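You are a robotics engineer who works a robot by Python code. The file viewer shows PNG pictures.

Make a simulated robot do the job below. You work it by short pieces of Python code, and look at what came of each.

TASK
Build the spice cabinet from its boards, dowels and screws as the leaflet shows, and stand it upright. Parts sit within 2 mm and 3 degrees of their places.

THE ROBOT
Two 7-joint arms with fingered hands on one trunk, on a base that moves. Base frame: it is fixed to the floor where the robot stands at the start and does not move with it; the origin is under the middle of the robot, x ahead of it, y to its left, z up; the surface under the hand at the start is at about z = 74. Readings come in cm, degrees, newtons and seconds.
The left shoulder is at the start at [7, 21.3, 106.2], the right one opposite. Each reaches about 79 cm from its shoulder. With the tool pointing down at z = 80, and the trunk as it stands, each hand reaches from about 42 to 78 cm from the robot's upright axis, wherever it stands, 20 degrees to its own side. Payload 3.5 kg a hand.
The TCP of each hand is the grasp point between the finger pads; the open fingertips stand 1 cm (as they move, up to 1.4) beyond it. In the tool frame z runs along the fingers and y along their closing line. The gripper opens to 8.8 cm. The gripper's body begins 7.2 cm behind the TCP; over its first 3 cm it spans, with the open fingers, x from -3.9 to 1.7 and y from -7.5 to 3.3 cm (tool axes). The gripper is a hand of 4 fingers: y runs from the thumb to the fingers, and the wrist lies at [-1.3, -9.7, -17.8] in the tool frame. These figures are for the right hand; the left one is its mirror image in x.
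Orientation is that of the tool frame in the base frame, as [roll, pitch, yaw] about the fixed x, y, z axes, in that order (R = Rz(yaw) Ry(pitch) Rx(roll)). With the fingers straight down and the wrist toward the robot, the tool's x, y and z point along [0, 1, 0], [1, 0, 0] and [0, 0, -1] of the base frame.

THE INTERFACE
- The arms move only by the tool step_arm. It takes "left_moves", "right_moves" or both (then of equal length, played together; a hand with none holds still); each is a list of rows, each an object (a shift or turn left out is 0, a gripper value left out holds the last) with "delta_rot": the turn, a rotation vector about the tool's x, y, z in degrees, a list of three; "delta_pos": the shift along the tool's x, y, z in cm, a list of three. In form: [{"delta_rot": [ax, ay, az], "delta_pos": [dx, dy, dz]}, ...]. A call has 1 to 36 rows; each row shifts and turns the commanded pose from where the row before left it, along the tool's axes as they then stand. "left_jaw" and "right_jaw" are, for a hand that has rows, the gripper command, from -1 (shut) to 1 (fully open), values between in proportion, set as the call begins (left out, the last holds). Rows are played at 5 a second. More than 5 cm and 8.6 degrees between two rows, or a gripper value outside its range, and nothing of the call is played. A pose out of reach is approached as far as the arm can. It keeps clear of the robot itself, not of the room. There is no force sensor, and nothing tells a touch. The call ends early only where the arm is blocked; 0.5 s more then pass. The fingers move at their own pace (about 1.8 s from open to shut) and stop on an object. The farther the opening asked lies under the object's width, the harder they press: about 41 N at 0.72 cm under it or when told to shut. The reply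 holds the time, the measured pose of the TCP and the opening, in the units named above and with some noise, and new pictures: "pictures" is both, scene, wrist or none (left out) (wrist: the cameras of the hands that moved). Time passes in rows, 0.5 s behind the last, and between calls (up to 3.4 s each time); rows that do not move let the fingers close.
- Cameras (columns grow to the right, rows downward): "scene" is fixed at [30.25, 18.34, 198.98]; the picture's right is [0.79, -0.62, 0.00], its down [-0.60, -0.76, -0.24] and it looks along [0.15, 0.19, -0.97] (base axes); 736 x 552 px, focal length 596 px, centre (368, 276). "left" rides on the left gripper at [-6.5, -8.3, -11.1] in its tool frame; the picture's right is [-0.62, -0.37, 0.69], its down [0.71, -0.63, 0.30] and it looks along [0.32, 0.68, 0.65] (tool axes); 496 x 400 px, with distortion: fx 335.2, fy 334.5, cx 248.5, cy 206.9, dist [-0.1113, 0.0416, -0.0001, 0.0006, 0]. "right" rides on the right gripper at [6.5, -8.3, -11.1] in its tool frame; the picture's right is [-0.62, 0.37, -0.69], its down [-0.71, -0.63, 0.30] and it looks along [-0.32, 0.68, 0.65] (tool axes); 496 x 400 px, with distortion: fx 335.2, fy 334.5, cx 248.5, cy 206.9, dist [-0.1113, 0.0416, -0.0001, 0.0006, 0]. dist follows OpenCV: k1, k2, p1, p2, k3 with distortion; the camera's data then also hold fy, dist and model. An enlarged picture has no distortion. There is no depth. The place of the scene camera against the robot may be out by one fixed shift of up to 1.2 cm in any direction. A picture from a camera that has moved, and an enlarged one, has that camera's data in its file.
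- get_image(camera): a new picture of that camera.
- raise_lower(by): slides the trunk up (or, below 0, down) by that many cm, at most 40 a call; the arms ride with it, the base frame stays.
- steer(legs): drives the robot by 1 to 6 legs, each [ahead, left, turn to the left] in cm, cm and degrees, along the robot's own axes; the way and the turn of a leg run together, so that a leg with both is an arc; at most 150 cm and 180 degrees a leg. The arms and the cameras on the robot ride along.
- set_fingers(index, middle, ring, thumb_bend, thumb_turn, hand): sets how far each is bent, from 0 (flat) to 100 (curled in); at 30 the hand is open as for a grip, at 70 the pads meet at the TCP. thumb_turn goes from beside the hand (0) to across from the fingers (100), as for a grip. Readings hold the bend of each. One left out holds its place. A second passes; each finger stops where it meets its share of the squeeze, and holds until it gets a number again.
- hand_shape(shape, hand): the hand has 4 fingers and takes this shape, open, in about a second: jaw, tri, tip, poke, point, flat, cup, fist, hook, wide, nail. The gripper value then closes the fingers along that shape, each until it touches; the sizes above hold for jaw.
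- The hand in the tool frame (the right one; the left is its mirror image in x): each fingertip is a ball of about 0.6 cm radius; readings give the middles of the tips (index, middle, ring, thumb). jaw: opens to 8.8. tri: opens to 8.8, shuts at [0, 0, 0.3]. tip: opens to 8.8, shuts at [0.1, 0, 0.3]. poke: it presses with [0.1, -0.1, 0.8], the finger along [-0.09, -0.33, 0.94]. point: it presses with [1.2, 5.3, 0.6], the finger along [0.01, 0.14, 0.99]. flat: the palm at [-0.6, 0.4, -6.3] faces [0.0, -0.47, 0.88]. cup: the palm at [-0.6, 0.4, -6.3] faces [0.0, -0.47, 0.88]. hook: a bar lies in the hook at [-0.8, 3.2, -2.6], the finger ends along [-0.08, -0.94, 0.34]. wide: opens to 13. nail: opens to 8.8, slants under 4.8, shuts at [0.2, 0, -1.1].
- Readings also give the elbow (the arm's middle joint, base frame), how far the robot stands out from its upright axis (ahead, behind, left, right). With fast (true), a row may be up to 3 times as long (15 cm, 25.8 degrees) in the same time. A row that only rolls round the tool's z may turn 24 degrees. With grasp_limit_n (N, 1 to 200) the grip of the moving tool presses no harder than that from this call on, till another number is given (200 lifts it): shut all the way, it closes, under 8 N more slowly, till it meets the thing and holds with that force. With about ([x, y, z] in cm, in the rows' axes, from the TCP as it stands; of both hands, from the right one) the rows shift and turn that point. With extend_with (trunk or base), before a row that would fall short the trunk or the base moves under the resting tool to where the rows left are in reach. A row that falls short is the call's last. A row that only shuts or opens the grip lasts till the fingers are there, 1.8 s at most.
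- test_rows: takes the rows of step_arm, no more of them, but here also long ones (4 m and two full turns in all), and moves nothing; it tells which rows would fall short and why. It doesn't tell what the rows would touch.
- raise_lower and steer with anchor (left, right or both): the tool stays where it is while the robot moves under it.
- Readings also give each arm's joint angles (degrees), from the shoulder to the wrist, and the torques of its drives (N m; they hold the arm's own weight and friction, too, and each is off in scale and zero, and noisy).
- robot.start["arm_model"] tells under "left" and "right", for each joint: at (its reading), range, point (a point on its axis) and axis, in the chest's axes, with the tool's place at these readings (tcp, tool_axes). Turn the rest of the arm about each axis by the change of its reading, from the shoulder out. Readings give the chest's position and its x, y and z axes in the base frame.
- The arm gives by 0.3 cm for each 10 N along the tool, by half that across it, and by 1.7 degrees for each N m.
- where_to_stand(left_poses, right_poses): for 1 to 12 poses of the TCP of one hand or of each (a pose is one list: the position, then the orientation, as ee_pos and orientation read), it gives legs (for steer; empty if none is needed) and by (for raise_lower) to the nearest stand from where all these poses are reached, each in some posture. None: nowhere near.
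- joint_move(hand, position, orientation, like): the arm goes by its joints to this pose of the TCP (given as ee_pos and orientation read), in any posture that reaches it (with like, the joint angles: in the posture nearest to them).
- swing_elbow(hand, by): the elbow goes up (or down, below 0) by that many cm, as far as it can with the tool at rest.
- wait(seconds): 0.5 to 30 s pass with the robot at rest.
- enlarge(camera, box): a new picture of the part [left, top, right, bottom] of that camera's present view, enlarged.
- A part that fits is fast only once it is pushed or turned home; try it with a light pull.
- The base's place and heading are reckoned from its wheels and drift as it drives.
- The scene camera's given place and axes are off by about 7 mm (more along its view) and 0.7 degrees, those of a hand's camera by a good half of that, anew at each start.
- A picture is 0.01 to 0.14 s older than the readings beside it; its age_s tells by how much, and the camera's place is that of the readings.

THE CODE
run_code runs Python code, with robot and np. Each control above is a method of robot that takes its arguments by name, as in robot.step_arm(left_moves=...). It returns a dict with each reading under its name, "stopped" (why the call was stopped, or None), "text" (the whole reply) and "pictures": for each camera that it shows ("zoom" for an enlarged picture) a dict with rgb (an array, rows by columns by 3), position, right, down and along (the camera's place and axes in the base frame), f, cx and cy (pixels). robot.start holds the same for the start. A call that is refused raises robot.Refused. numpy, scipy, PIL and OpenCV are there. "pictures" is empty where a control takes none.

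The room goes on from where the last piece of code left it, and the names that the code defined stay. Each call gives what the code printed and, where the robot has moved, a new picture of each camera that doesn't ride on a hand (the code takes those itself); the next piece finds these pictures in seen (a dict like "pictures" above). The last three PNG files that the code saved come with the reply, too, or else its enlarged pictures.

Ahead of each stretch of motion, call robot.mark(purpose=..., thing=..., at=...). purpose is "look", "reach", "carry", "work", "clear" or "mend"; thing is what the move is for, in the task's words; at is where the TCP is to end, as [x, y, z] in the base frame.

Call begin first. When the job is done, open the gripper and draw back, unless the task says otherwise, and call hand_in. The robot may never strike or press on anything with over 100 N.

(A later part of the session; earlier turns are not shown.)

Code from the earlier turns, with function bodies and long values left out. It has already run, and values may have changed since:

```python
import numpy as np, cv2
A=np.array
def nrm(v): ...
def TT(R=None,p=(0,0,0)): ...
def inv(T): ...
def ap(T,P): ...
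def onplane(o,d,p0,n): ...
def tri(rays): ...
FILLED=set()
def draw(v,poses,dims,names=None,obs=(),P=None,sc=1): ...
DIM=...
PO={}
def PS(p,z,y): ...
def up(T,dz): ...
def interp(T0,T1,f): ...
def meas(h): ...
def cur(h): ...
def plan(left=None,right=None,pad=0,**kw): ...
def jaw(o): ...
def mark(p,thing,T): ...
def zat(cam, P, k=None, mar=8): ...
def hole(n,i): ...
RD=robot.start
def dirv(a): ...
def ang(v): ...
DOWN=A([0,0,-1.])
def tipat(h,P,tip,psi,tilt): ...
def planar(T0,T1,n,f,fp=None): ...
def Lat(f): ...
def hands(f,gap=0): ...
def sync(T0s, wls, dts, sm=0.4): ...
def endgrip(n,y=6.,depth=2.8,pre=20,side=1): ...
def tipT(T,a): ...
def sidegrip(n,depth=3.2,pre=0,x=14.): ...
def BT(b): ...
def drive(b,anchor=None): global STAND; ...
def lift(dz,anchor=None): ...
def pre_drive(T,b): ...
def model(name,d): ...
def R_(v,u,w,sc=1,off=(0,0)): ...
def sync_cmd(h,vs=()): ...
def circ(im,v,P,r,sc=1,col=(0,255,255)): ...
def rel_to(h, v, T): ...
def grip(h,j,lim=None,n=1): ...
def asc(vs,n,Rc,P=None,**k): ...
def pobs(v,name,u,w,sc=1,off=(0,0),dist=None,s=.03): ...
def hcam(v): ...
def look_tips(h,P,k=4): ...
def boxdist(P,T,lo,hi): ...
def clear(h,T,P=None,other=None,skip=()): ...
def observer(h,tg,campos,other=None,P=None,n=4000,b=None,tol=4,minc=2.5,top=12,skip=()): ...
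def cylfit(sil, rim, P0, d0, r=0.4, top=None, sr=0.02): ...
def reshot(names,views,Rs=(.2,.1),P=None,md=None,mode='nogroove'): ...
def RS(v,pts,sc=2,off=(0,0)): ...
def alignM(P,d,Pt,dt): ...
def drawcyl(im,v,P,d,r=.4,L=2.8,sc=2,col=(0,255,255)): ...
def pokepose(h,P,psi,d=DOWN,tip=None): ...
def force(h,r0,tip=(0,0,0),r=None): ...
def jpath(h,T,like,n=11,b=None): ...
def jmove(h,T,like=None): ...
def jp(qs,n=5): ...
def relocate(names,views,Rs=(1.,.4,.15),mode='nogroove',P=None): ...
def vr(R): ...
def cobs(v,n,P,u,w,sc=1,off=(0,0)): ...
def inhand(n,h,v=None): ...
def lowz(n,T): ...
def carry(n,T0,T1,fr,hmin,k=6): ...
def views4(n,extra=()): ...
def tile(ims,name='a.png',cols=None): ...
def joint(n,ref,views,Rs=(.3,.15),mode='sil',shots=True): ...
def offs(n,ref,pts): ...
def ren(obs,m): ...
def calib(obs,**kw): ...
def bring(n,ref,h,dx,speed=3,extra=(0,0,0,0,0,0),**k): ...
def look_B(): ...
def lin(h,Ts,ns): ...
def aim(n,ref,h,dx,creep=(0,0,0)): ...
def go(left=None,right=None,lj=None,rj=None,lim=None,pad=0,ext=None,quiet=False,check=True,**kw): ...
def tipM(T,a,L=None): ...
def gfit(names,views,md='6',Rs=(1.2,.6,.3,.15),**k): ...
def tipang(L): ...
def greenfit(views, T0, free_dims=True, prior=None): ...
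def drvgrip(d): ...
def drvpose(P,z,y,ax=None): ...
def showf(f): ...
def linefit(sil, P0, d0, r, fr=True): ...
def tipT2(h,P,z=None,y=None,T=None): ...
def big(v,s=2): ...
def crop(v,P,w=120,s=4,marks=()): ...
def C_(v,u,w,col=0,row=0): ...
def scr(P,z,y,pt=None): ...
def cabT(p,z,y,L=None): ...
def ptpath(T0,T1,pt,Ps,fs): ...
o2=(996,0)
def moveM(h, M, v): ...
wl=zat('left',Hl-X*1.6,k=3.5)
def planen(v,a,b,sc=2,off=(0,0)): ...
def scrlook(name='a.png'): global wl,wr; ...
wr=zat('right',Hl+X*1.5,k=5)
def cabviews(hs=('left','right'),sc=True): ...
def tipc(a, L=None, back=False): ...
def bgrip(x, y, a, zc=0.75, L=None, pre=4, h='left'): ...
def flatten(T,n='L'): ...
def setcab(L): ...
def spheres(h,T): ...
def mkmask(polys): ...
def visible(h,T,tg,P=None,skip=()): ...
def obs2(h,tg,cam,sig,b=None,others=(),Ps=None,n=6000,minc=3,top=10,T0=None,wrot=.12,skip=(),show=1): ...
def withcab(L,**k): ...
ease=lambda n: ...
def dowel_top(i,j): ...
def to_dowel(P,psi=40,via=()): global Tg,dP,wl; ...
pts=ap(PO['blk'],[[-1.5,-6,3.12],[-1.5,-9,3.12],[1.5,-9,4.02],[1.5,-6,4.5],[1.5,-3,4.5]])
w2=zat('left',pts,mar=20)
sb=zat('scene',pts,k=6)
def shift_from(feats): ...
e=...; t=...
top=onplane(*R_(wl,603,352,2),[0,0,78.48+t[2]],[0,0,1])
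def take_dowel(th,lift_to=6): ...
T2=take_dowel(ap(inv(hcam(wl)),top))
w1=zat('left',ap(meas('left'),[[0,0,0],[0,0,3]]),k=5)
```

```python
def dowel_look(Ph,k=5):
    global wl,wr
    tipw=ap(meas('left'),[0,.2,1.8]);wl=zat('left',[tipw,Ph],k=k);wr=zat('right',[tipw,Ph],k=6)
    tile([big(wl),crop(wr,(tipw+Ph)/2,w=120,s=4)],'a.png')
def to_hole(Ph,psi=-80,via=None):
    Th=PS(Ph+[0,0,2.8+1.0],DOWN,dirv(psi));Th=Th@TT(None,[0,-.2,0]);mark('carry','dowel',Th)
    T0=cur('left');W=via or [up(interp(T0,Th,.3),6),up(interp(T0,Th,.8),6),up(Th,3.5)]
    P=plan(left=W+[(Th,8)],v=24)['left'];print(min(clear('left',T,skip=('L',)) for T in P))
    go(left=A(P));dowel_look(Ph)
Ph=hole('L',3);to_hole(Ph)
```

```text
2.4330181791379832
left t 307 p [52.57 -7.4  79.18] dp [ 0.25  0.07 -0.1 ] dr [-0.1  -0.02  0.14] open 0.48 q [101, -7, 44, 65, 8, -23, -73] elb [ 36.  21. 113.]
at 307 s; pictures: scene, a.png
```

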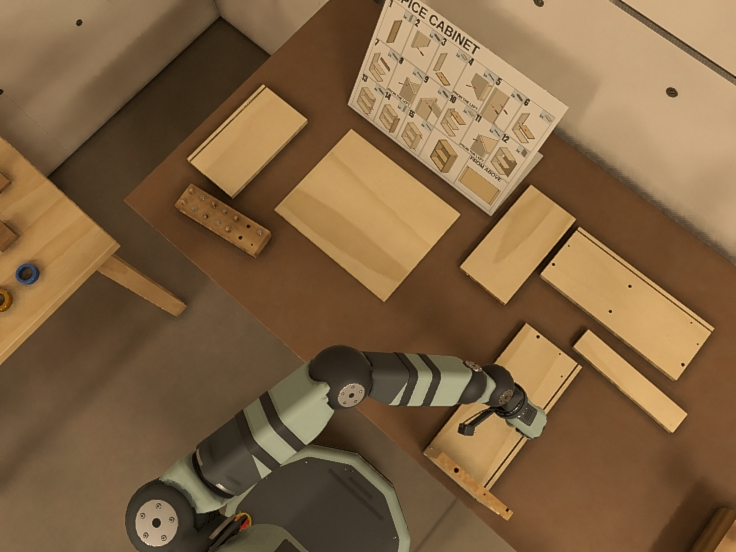

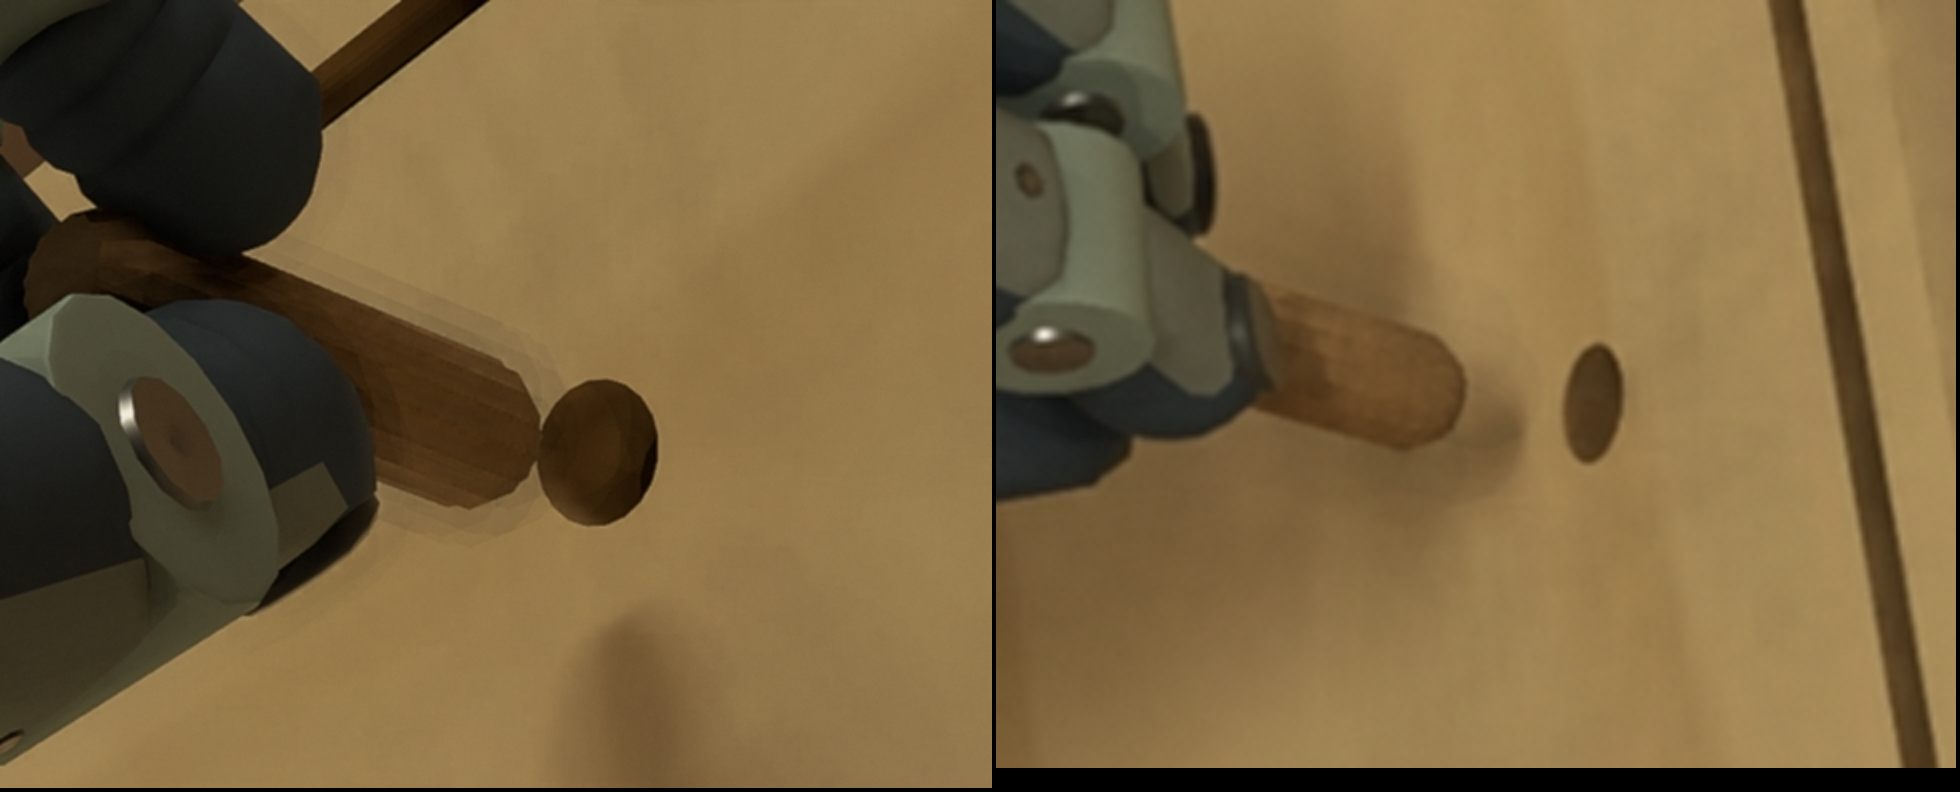

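```python
def dowel_meas(lu,ll,ru,rl,lh,rh):
    # lu/ll: two points of upper/lower edge in left picture (second = rim); ru/rl: same in right crop; lh/rh: hole centre
    RL=lambda p:R_(wl,*p,2);RR=lambda p:C_(wr,p[0]-996,p[1])
    def midplane(R,u,l):
        a=nrm(np.cross(R(u[0])[1],R(u[1])[1]));b=nrm(np.cross(R(l[0])[1],R(l[1])[1]));return nrm(a+b)
    d=nrm(np.cross(midplane(RL,lu,ll),midplane(RR,ru,rl)));d*=-np.sign(d[2])
    Pr,e=tri([RL((A(lu[1])+ll[1])/2),RR((A(ru[1])+rl[1])/2)]);Hh,e2=tri([RL(lh),RR(rh)])
    print('dir',d.round(3),'lean %.1f'%np.degrees(np.arccos(-d[2])),'rim-hole',(Pr-Hh).round(2),np.round(e+e2,3),'hole',Hh.round(2),'in hand',ap(inv(hcam(wl)),Pr).round(2),(hcam(wl)[:3,:3].T@d).round(3))
    return Pr,d,Hh
Pr,d,Hh=dowel_meas([(260,257),(497,357)],[(378,482),(462,507)],[(1275,285),(1420,328)],[(1255,410),(1400,449)],(598,452),(1593,403))
o,k=R_(wl,68,272,2);tt,e=tri([(o,k),(Pr,d)]);print(e,np.linalg.norm(tt-Pr),ap(inv(hcam(wl)),tt))
```

```text
dir [-0.066  0.126 -0.99 ] lean 8.2 rim-hole [-0.02  0.13  1.22] [0.125 0.125 0.105 0.105] hole [52.45 -7.56 75.53] in hand [0.12 0.09 2.55] [-0.039 -0.14   0.989]
[0.058707684238632436, 0.05870768423863344] 2.725724405055272 [ 0.17681386  0.50532846 -0.14301796]
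at 307 s; pictures: none, as the robot has not moved
```

```python
T1=moveM('left',alignM(Pr,d,Hh+[0,0,.5],DOWN),wl)
go(left=lin('left',[T1],[4]));dowel_look(Ph)
```

```text
left t 308 p [52.23 -7.21 78.45] dp [ 0.05  0.08 -0.07] dr [0.01 0.06 0.11] open 0.5 q [98, -1, 46, 72, 2, -15, -79] elb [ 36.  24. 112.]
at 308 s; pictures: scene, a.png
```

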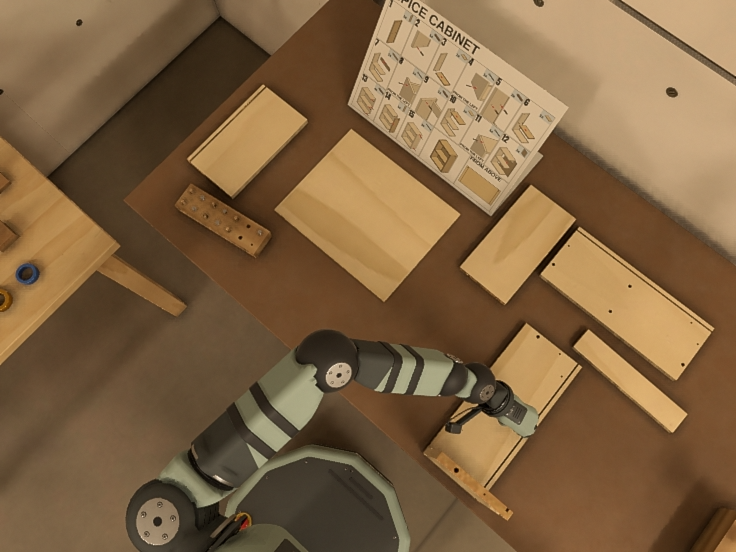

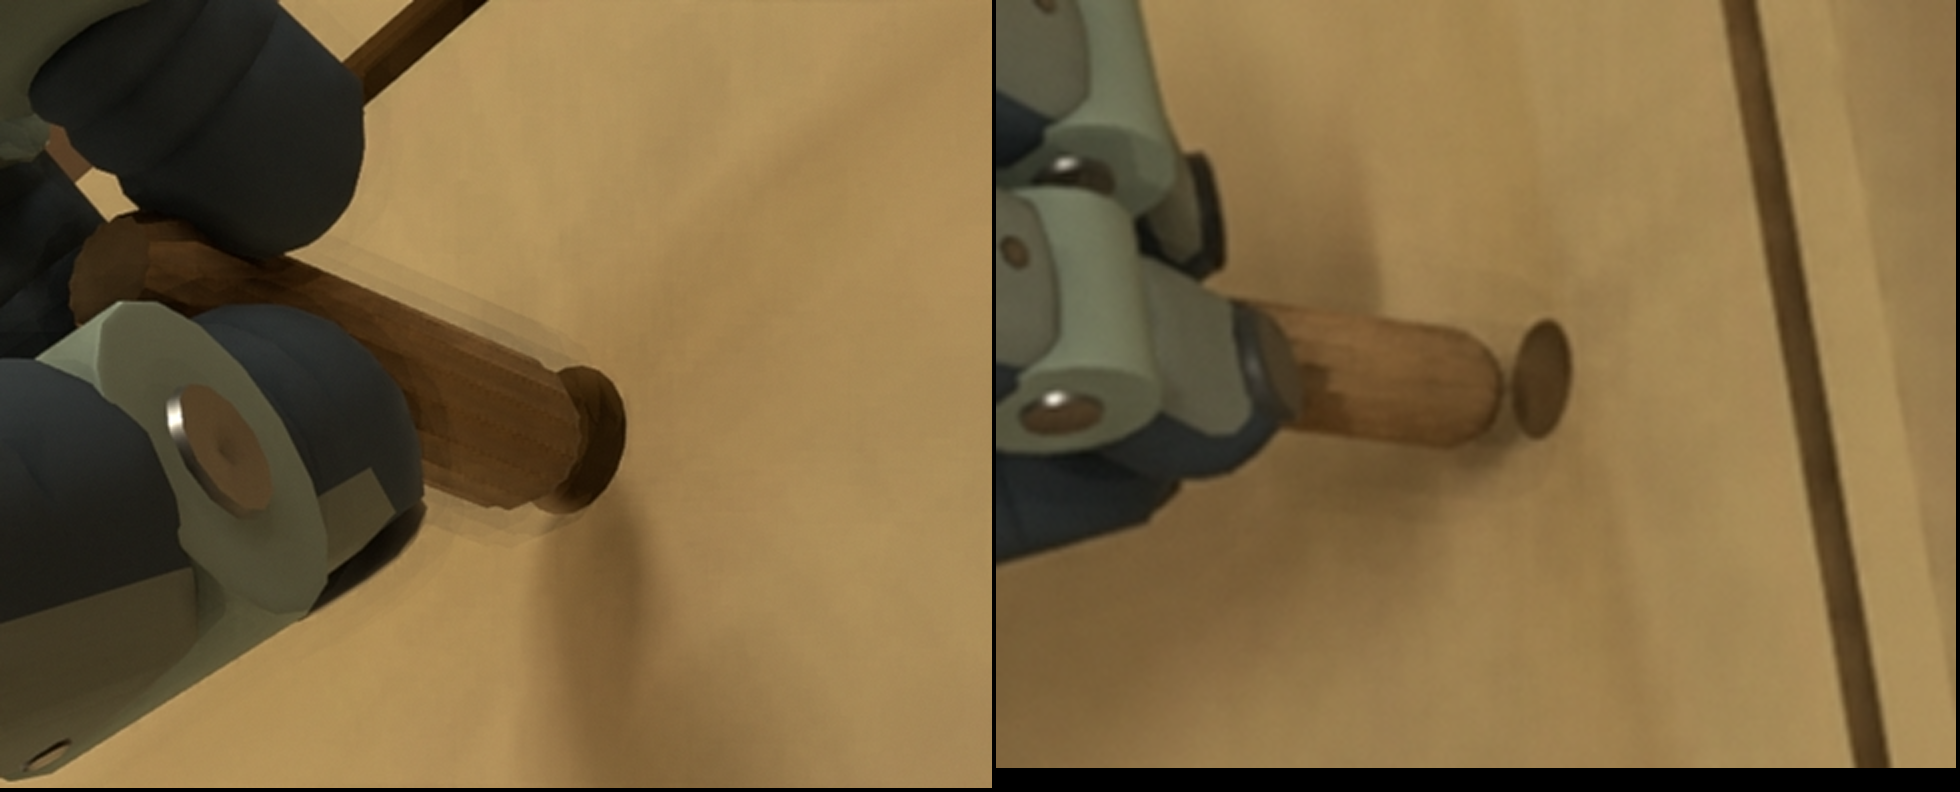

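```python
Pr,d,Hh=dowel_meas([(300,260),(537,359)],[(425,484),(500,508)],[(1270,303),(1455,329)],[(1290,431),(1440,447)],(570,440),(1542,379))
def dowel_push(Pr,d,Hh,depth=.75):
    T1=moveM('left',alignM(Pr,d,Hh+[0,0,.3],DOWN),wl);mark('work','dowel into its hole',up(T1,-.3-depth))
    go(left=lin('left',[T1,up(T1,-.3-depth)],[2,5]));dowel_look(Ph);print(RD['left_fingertips'])
dowel_push(Pr,d,Hh,.6)
```

```text
dir [ 0.016 -0.003 -1.   ] lean 0.9 rim-hole [-0.08  0.18  0.58] [0.125 0.125 0.104 0.104] hole [52.5  -7.48 75.47] in hand [0.13 0.   2.44] [-0.023 -0.129  0.991]
left t 310 p [52.15 -7.32 77.43] dp [-0.15  0.15  0.08] dr [ 0.01 -0.21  0.11] open 0.42 q [97, -2, 45, 70, 2, -16, -79] elb [ 36.  24. 111.]
[[-0.69, 0.75, 0.25], [0.64, 0.52, 0.3], [2.13, -0.42, -5.23], [-0.17, -0.57, 0.19]]
at 310 s; pictures: scene, a.png
```

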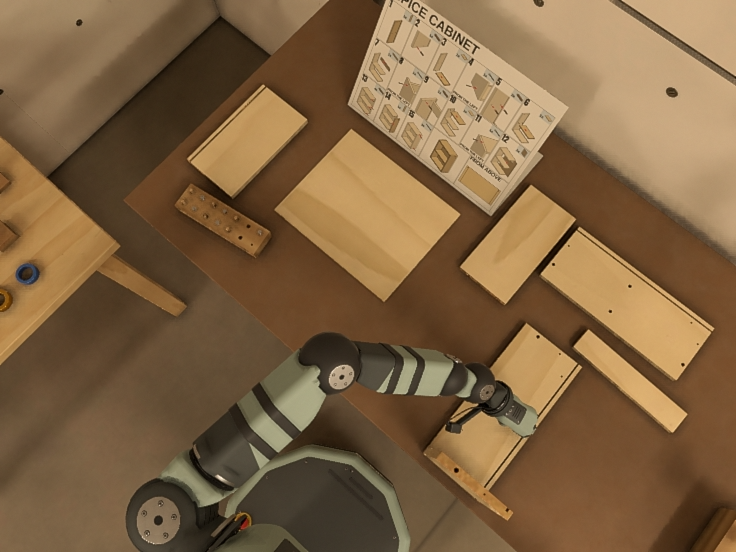

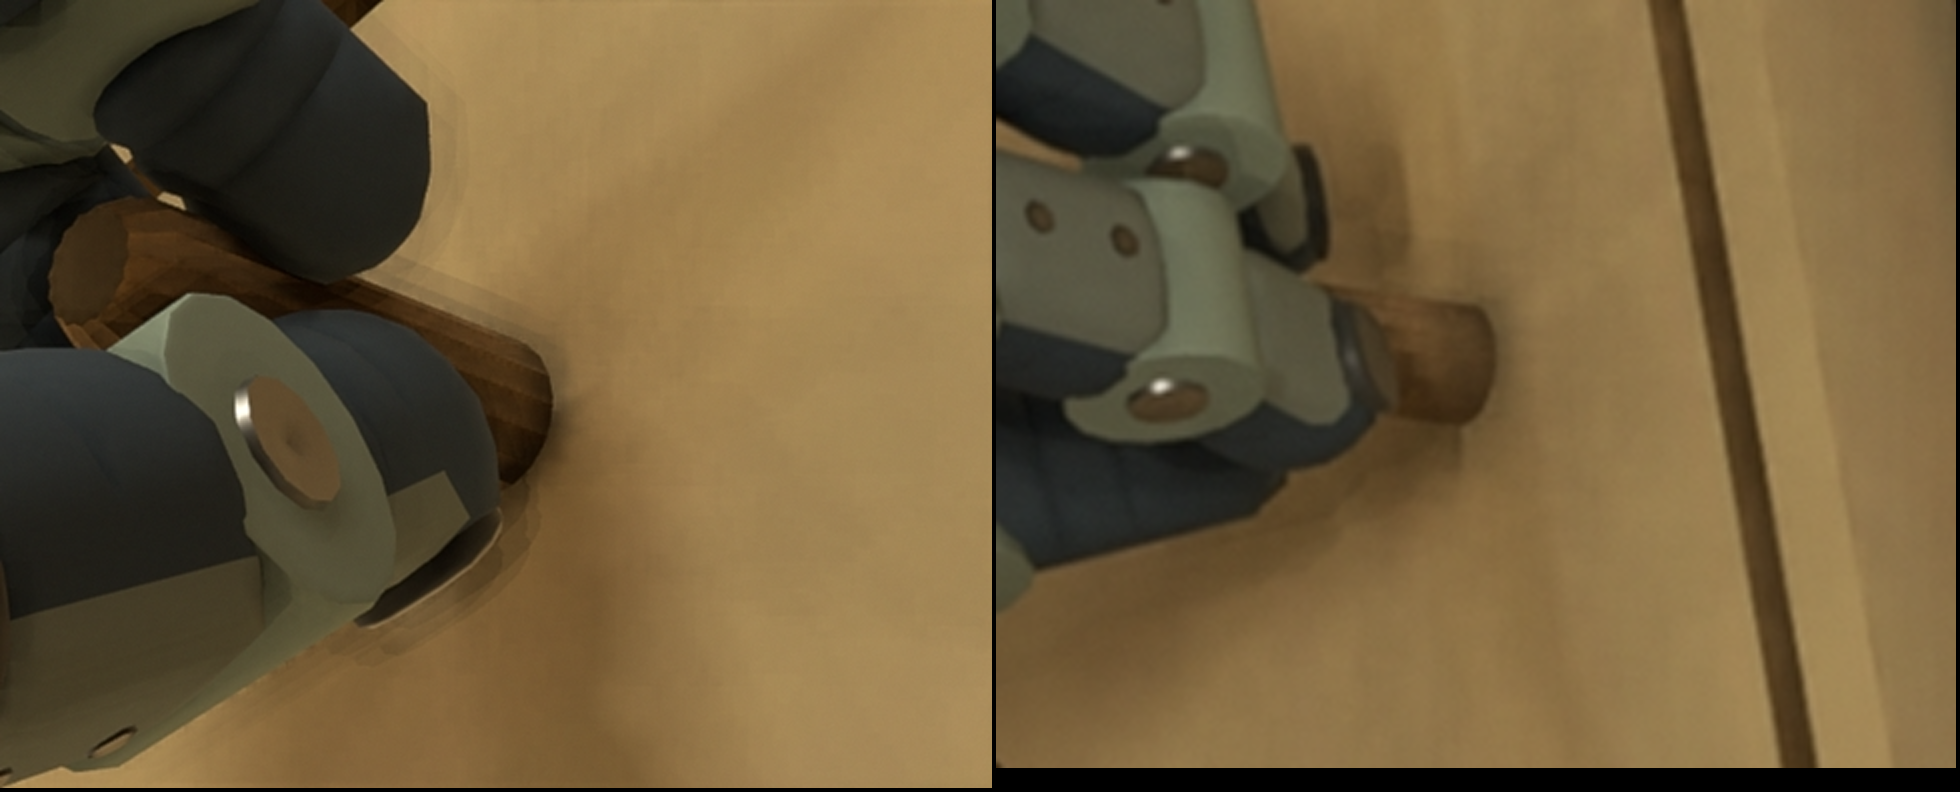

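```python
def let_go(via=()):
    T0=cur('left');mark('clear','dowel',up(T0,4))
    go(left=A([T0]*3+list(lin('left',[up(T0,3.5)],[4]))),lj=jaw(1.6),quiet=True)
let_go()
wd=zat('right',Ph+[0,0,1.5],k=6)
P2=dowel_top(-1.5,-3)+[.22,.16,.13];T0=cur('left');T9=PS(P2,DOWN,dirv(40))
to_dowel(P2,via=[up(interp(T0,T9,.25),6),up(interp(T0,T9,.75),7)])
def blk_look():
    global w2,pts
    pts=ap(PO['blk'],[[-1.5,-6,3.12],[-1.5,-9,3.12],[1.5,-9,4.02],[1.5,-6,3.12]])
    w2=zat('left',np.vstack([pts,dP]),mar=25)
    tile([big(wl),big(draw(w2,PO,DIM,[],P=pts))],'a.png')
blk_look();tile([big(wd)],'b.png')
```

```text
left t 319 p [44.36 63.54 80.33] dp [-0.1   0.29  0.05] dr [ 0.01  0.14 -0.16] open 1.48 q [142, 83, 18, 90, 43, 20, -49] elb [ 12.  56. 112.]
at 319 s; pictures: scene, a.png, b.png
```

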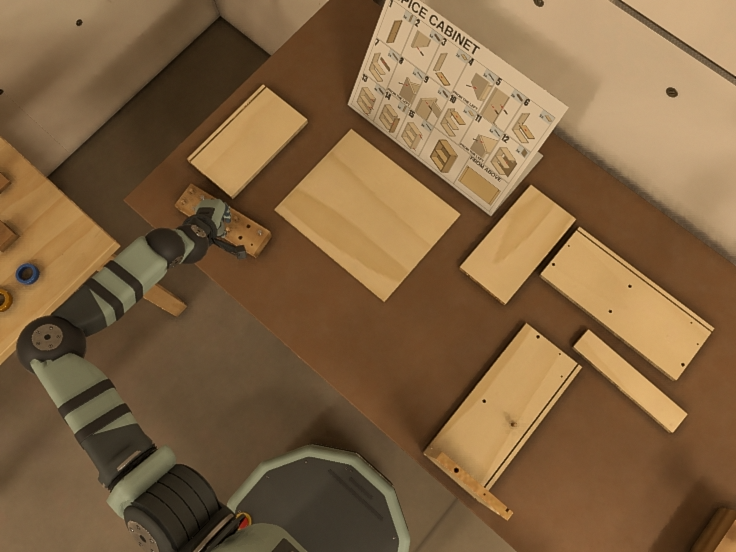

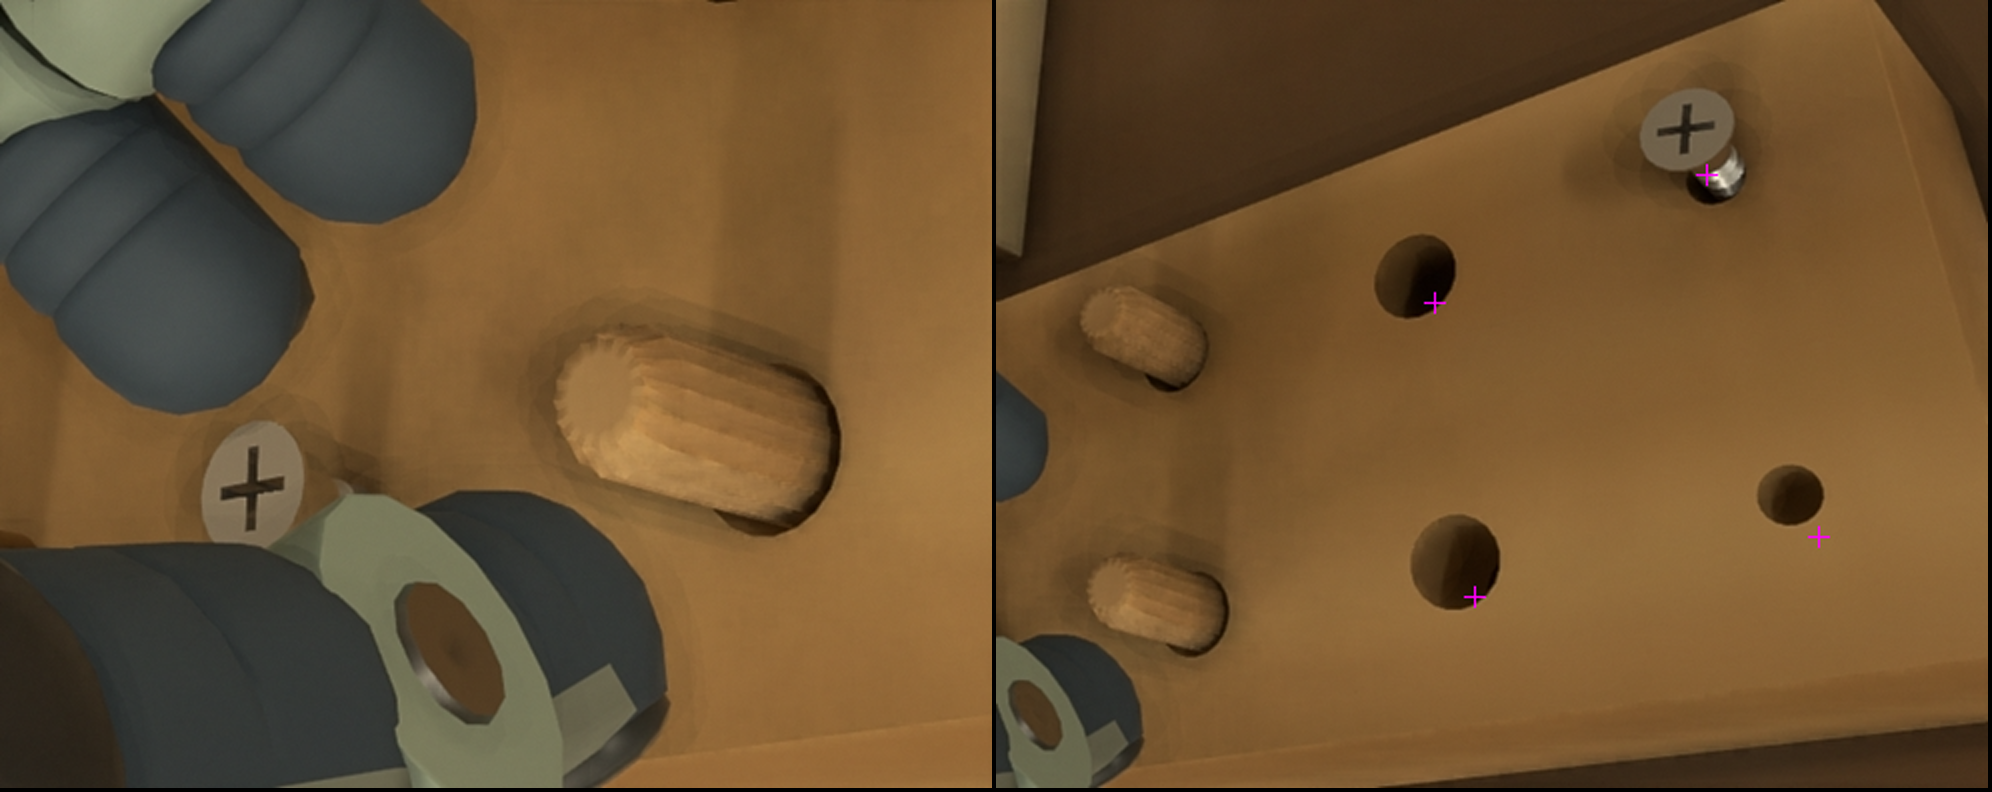

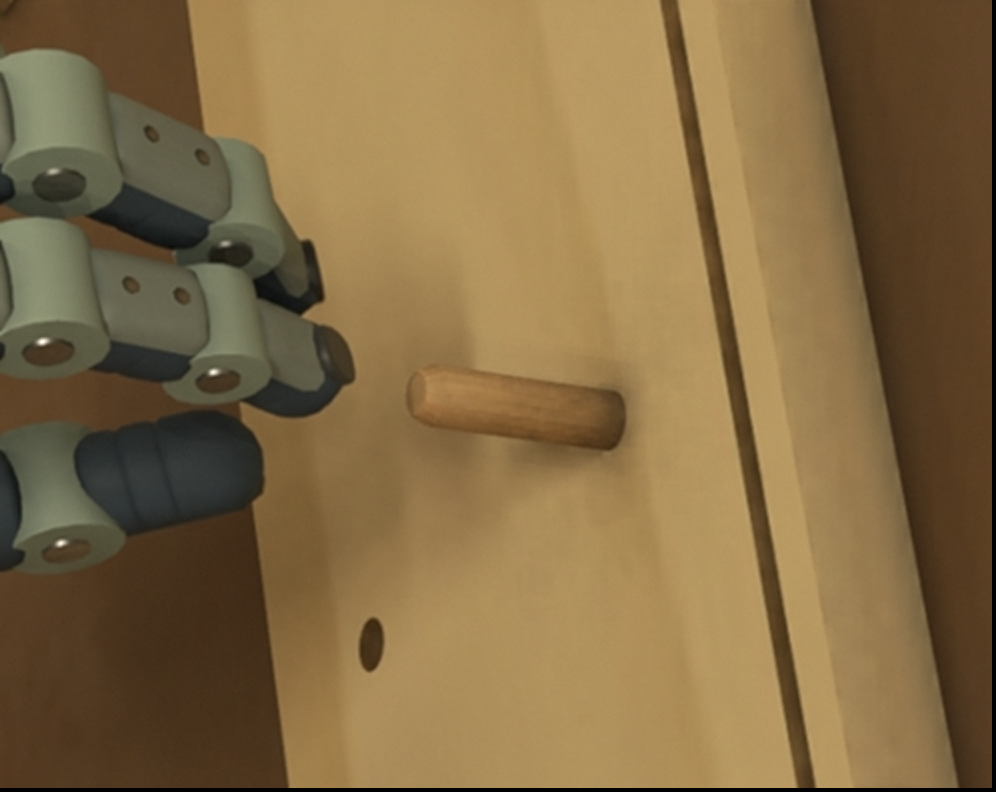

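```python
t,e=shift_from([(R_(w2,1455,562,2,o2),pts[0]),(R_(w2,1790,495,2,o2),pts[1]),(R_(w2,1415,276,2,o2),pts[3]),(R_(wl,773,449,2),ap(PO['blk'],[-1.5,-3,3.12]))]);print(t,e)
top=onplane(*R_(wl,598,395,2),[0,0,78.48+t[2]],[0,0,1]);th=ap(inv(hcam(wl)),top);print(th)
assert abs(th[0])<.5 and abs(th[1])<.5 and 1.3<th[2]<2.1
T2=take_dowel(th)
mark('carry','dowel',up(T2,5))
go(left=[(up(T2,2.2),4),(up(T2,4),8)])
assert RD['left_opening']>.25
FILLED.add(('L',3))
Ph=hole('L',2);to_hole(Ph)
```

```text
[ 0.33445357  0.20676481 -0.0196199 ] [0.003, 0.029, 0.02, 0.03]
[-0.17657452  0.2311279   1.83812201]
left open 0.29 [[-0.7, 0.61, 0.29], [0.64, 0.59, 0.26], [2.03, -0.46, -5.1], [-0.02, -0.82, 0.19]] [70.0, 70.0, 98.0, 68.0, 100.0]
left t 324 p [44.67 63.52 82.26] dp [-0.08  0.26  0.01] dr [-0.    0.   -0.16] open 0.11 q [147, 83, 18, 90, 47, 20, -49] elb [ 11.  56. 112.]
Traceback (most recent call last):
  File "code169", line 7, in <module>
    assert RD['left_opening']>.25
           ^^^^^^^^^^^^^^^^^^^^^^
AssertionError
at 324 s; pictures: scene
```

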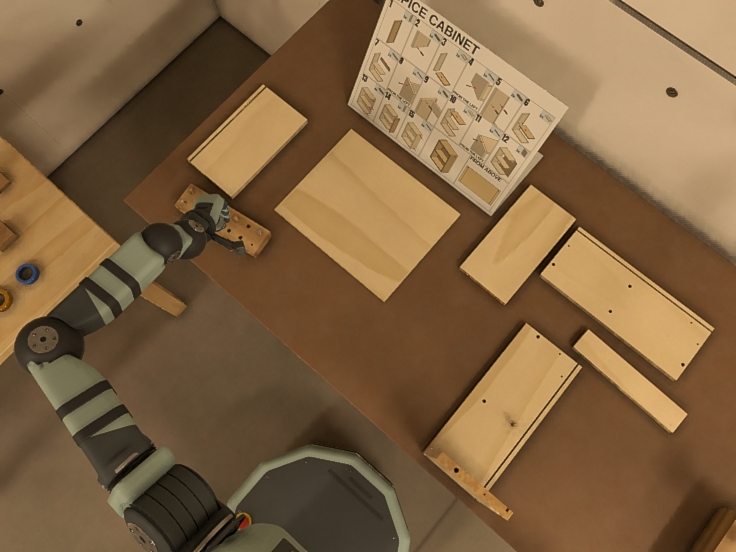

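```python
w1=zat('left',ap(meas('left'),[[0,0,0],[0,0,4]]),k=4);tile([big(w1)],'a.png');print(RD['left_fingertips'],RD['left_bend'])
```

```text
[[-0.75, 0.44, 0.4], [0.64, 0.59, 0.26], [2.15, -0.48, -4.91], [-0.01, -0.85, 0.33]] [69.0, 70.0, 98.0, 69.0, 100.0]
at 324 s; pictures: a.png
```

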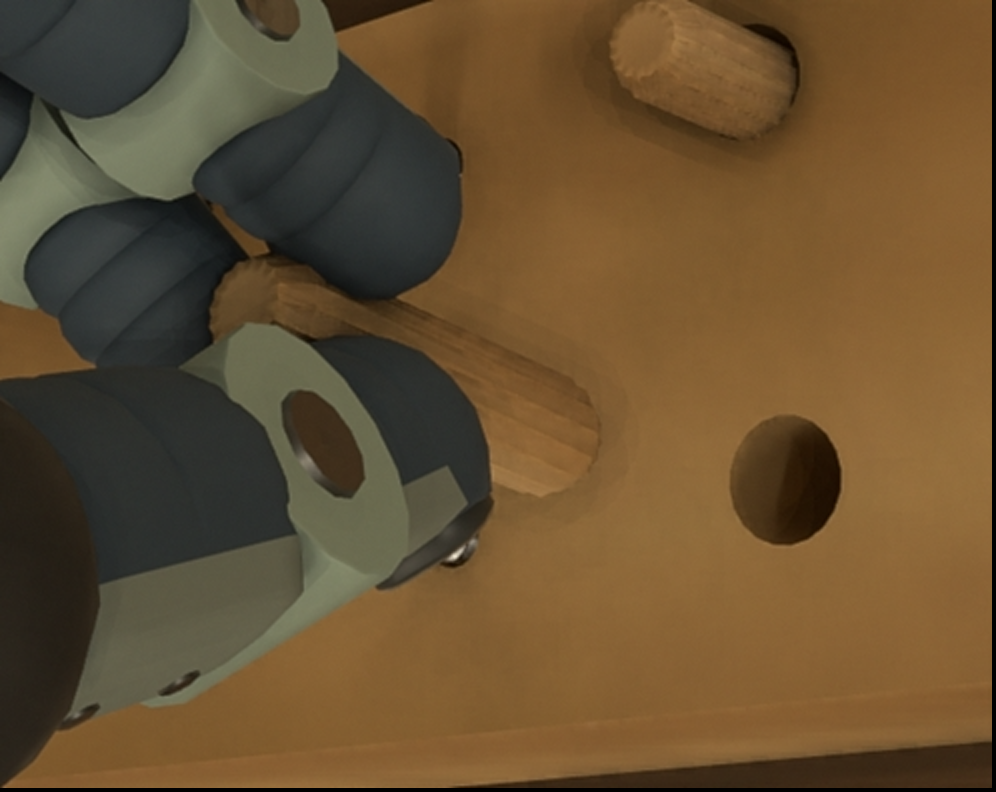

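```python
FILLED.add(('L',3))
Ph=hole('L',2);to_hole(Ph);print(RD['left_fingertips'])
```

```text
4.184551143614644
left t 330 p [52.27 -0.11 79.17] dp [ 0.02  0.27 -0.11] dr [-0.18 -0.13  0.04] open 0.04 q [102, 7, 47, 77, 12, -20, -83] elb [ 36.  28. 114.]
[[-0.75, 0.44, 0.4], [0.64, 0.59, 0.26], [2.08, -0.53, -4.78], [0.01, -0.9, 0.27]]
at 330 s; pictures: scene, a.png
```

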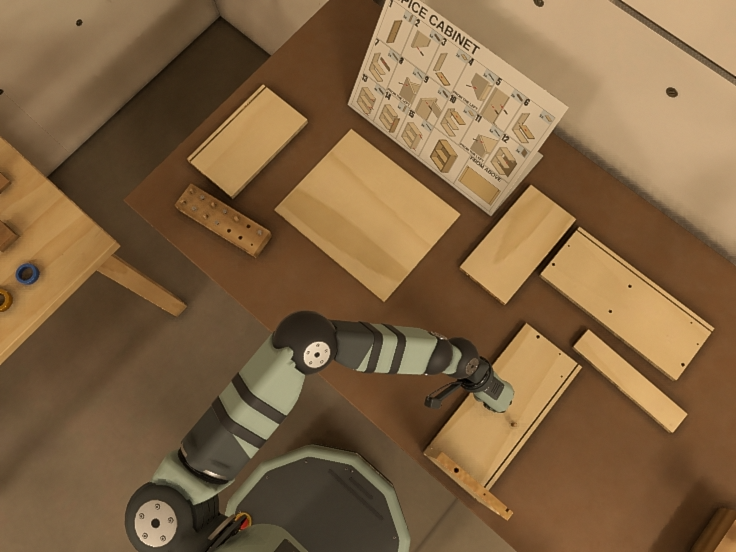

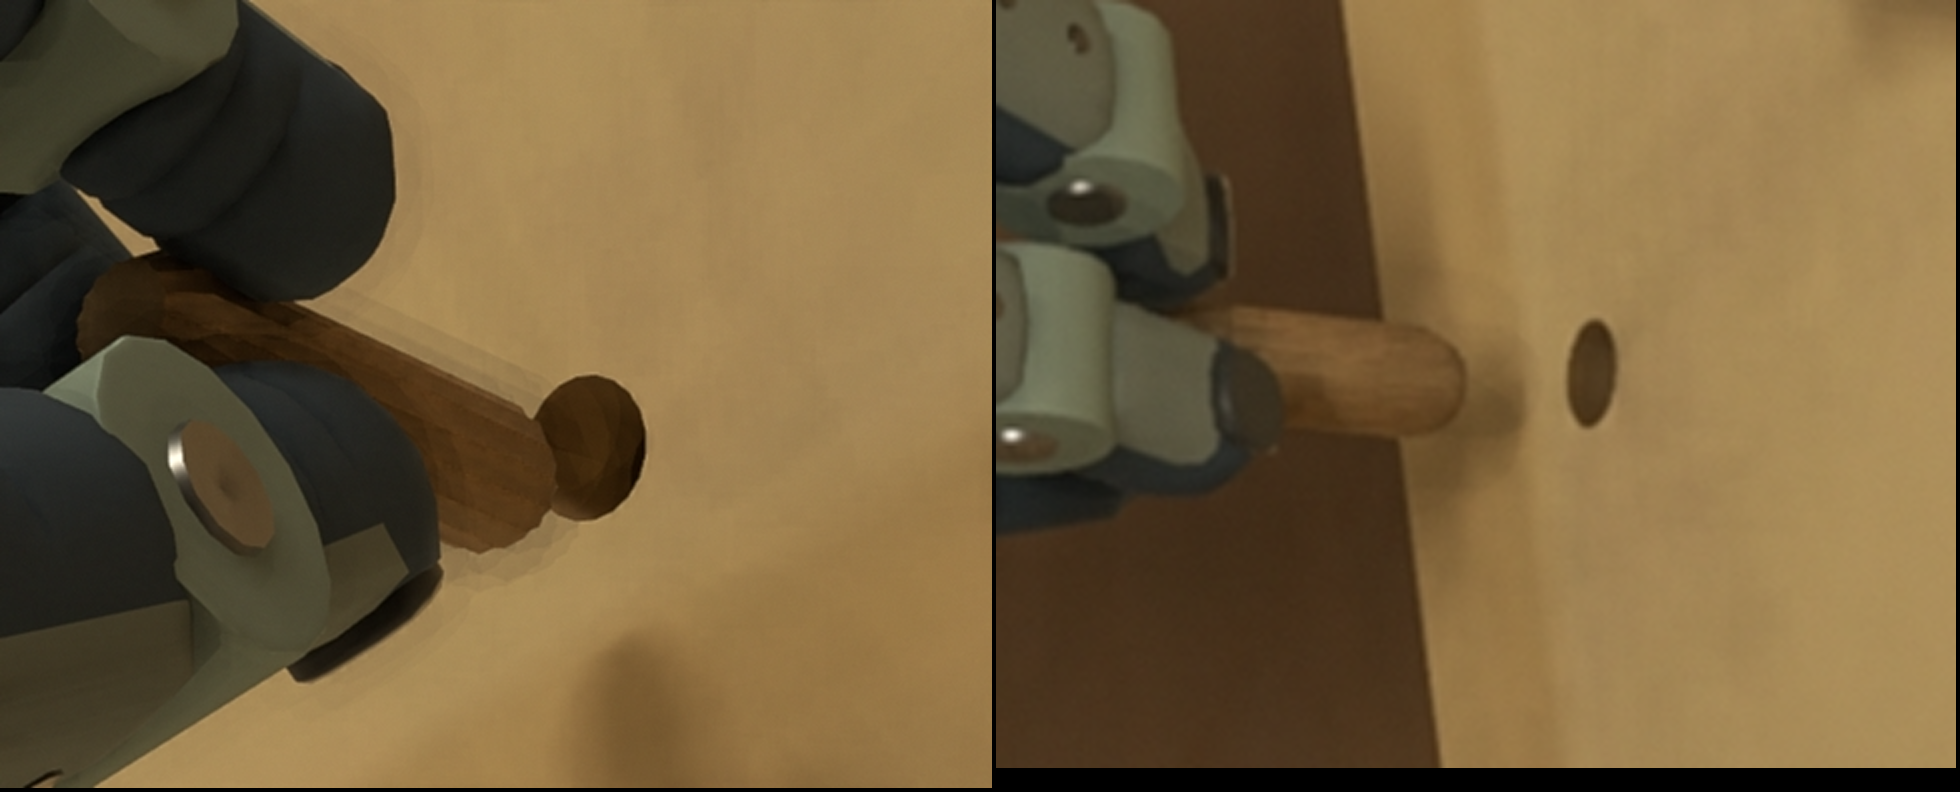

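```python
Pr,d,Hh=dowel_meas([(310,308),(517,405)],[(376,511),(476,553)],[(1240,305),(1428,328)],[(1285,427),(1418,437)],(589,447),(1591,373))
assert -d[2]>np.cos(np.radians(20))
T1=moveM('left',alignM(Pr,d,Hh+[0,0,.5],DOWN),wl)
go(left=lin('left',[T1],[4]));dowel_look(Ph)
```

```text
dir [ 0.043  0.102 -0.994] lean 6.3 rim-hole [-0.    0.4   1.07] [0.047 0.047 0.046 0.046] hole [52.53 -0.3  75.48] in hand [ 0.26 -0.07  2.64] [ 0.059 -0.095  0.994]
left t 331 p [52.33 -0.33 78.77] dp [-0.04  0.18  0.05] dr [ 0.03  0.11 -0.01] open 0.04 q [98, 9, 48, 74, 8, -24, -84] elb [ 36.  29. 113.]
at 331 s; pictures: scene, a.png
```

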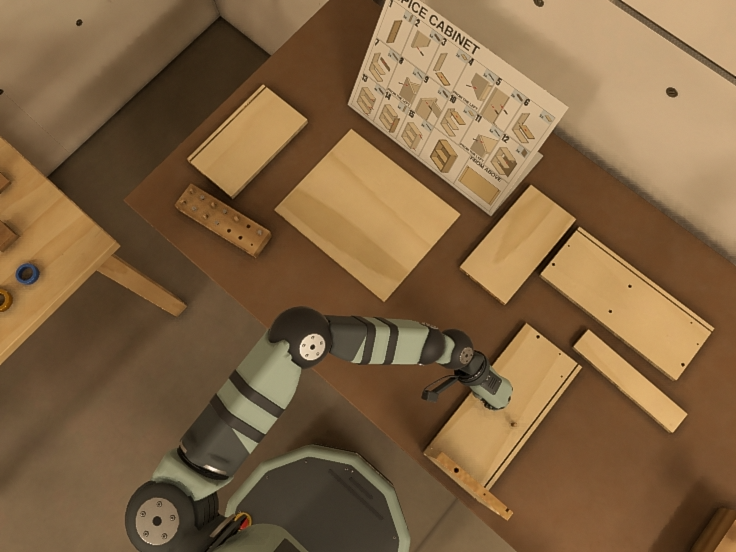

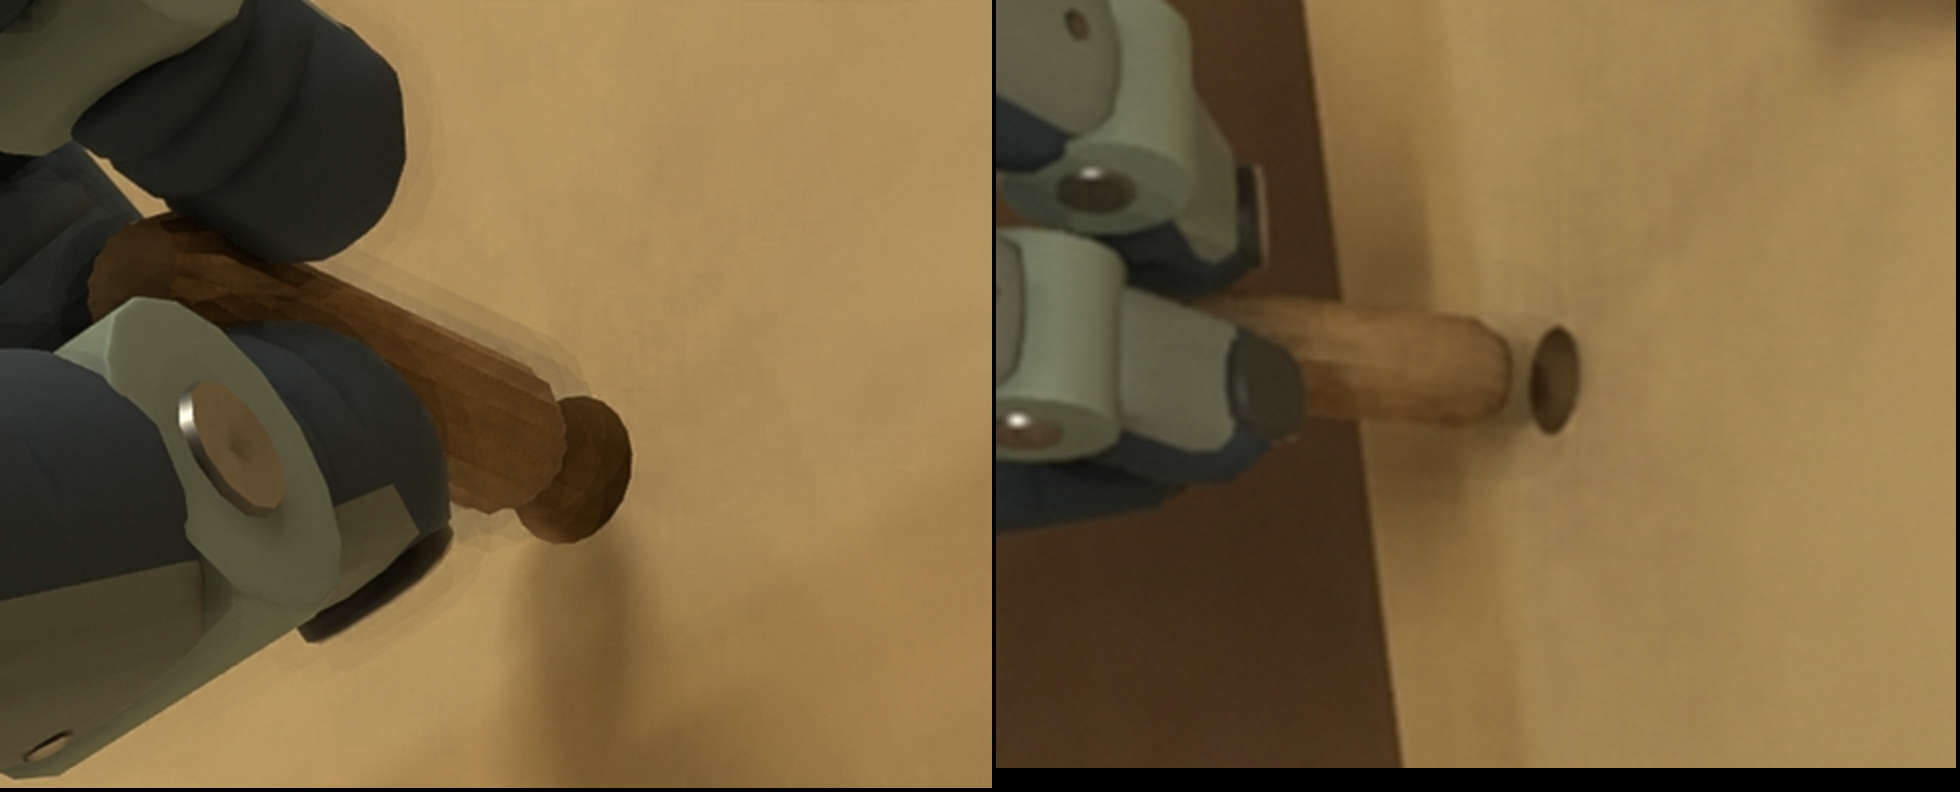

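```python
Pr,d,Hh=dowel_meas([(320,269),(527,366)],[(386,472),(486,514)],[(1260,296),(1475,317)],[(1310,417),(1465,427)],(573,470),(1554,380))
dowel_push(Pr,d,Hh,.6)
```

```text
dir [ 0.008 -0.011 -1.   ] lean 0.8 rim-hole [-0.    0.01  0.62] [0.111 0.111 0.1   0.1  ] hole [52.41 -0.43 75.52] in hand [ 0.29 -0.06  2.58] [ 0.069 -0.079  0.994]
left t 332 p [52.42 -0.4  77.42] dp [ 0.03  0.14 -0.08] dr [-0.07  0.06 -0.15] open 0.04 q [97, 8, 48, 72, 7, -24, -84] elb [ 37.  29. 111.]
[[-0.75, 0.44, 0.4], [0.64, 0.59, 0.26], [2.08, -0.53, -4.78], [0.01, -0.9, 0.27]]
at 333 s; pictures: scene, a.png
```

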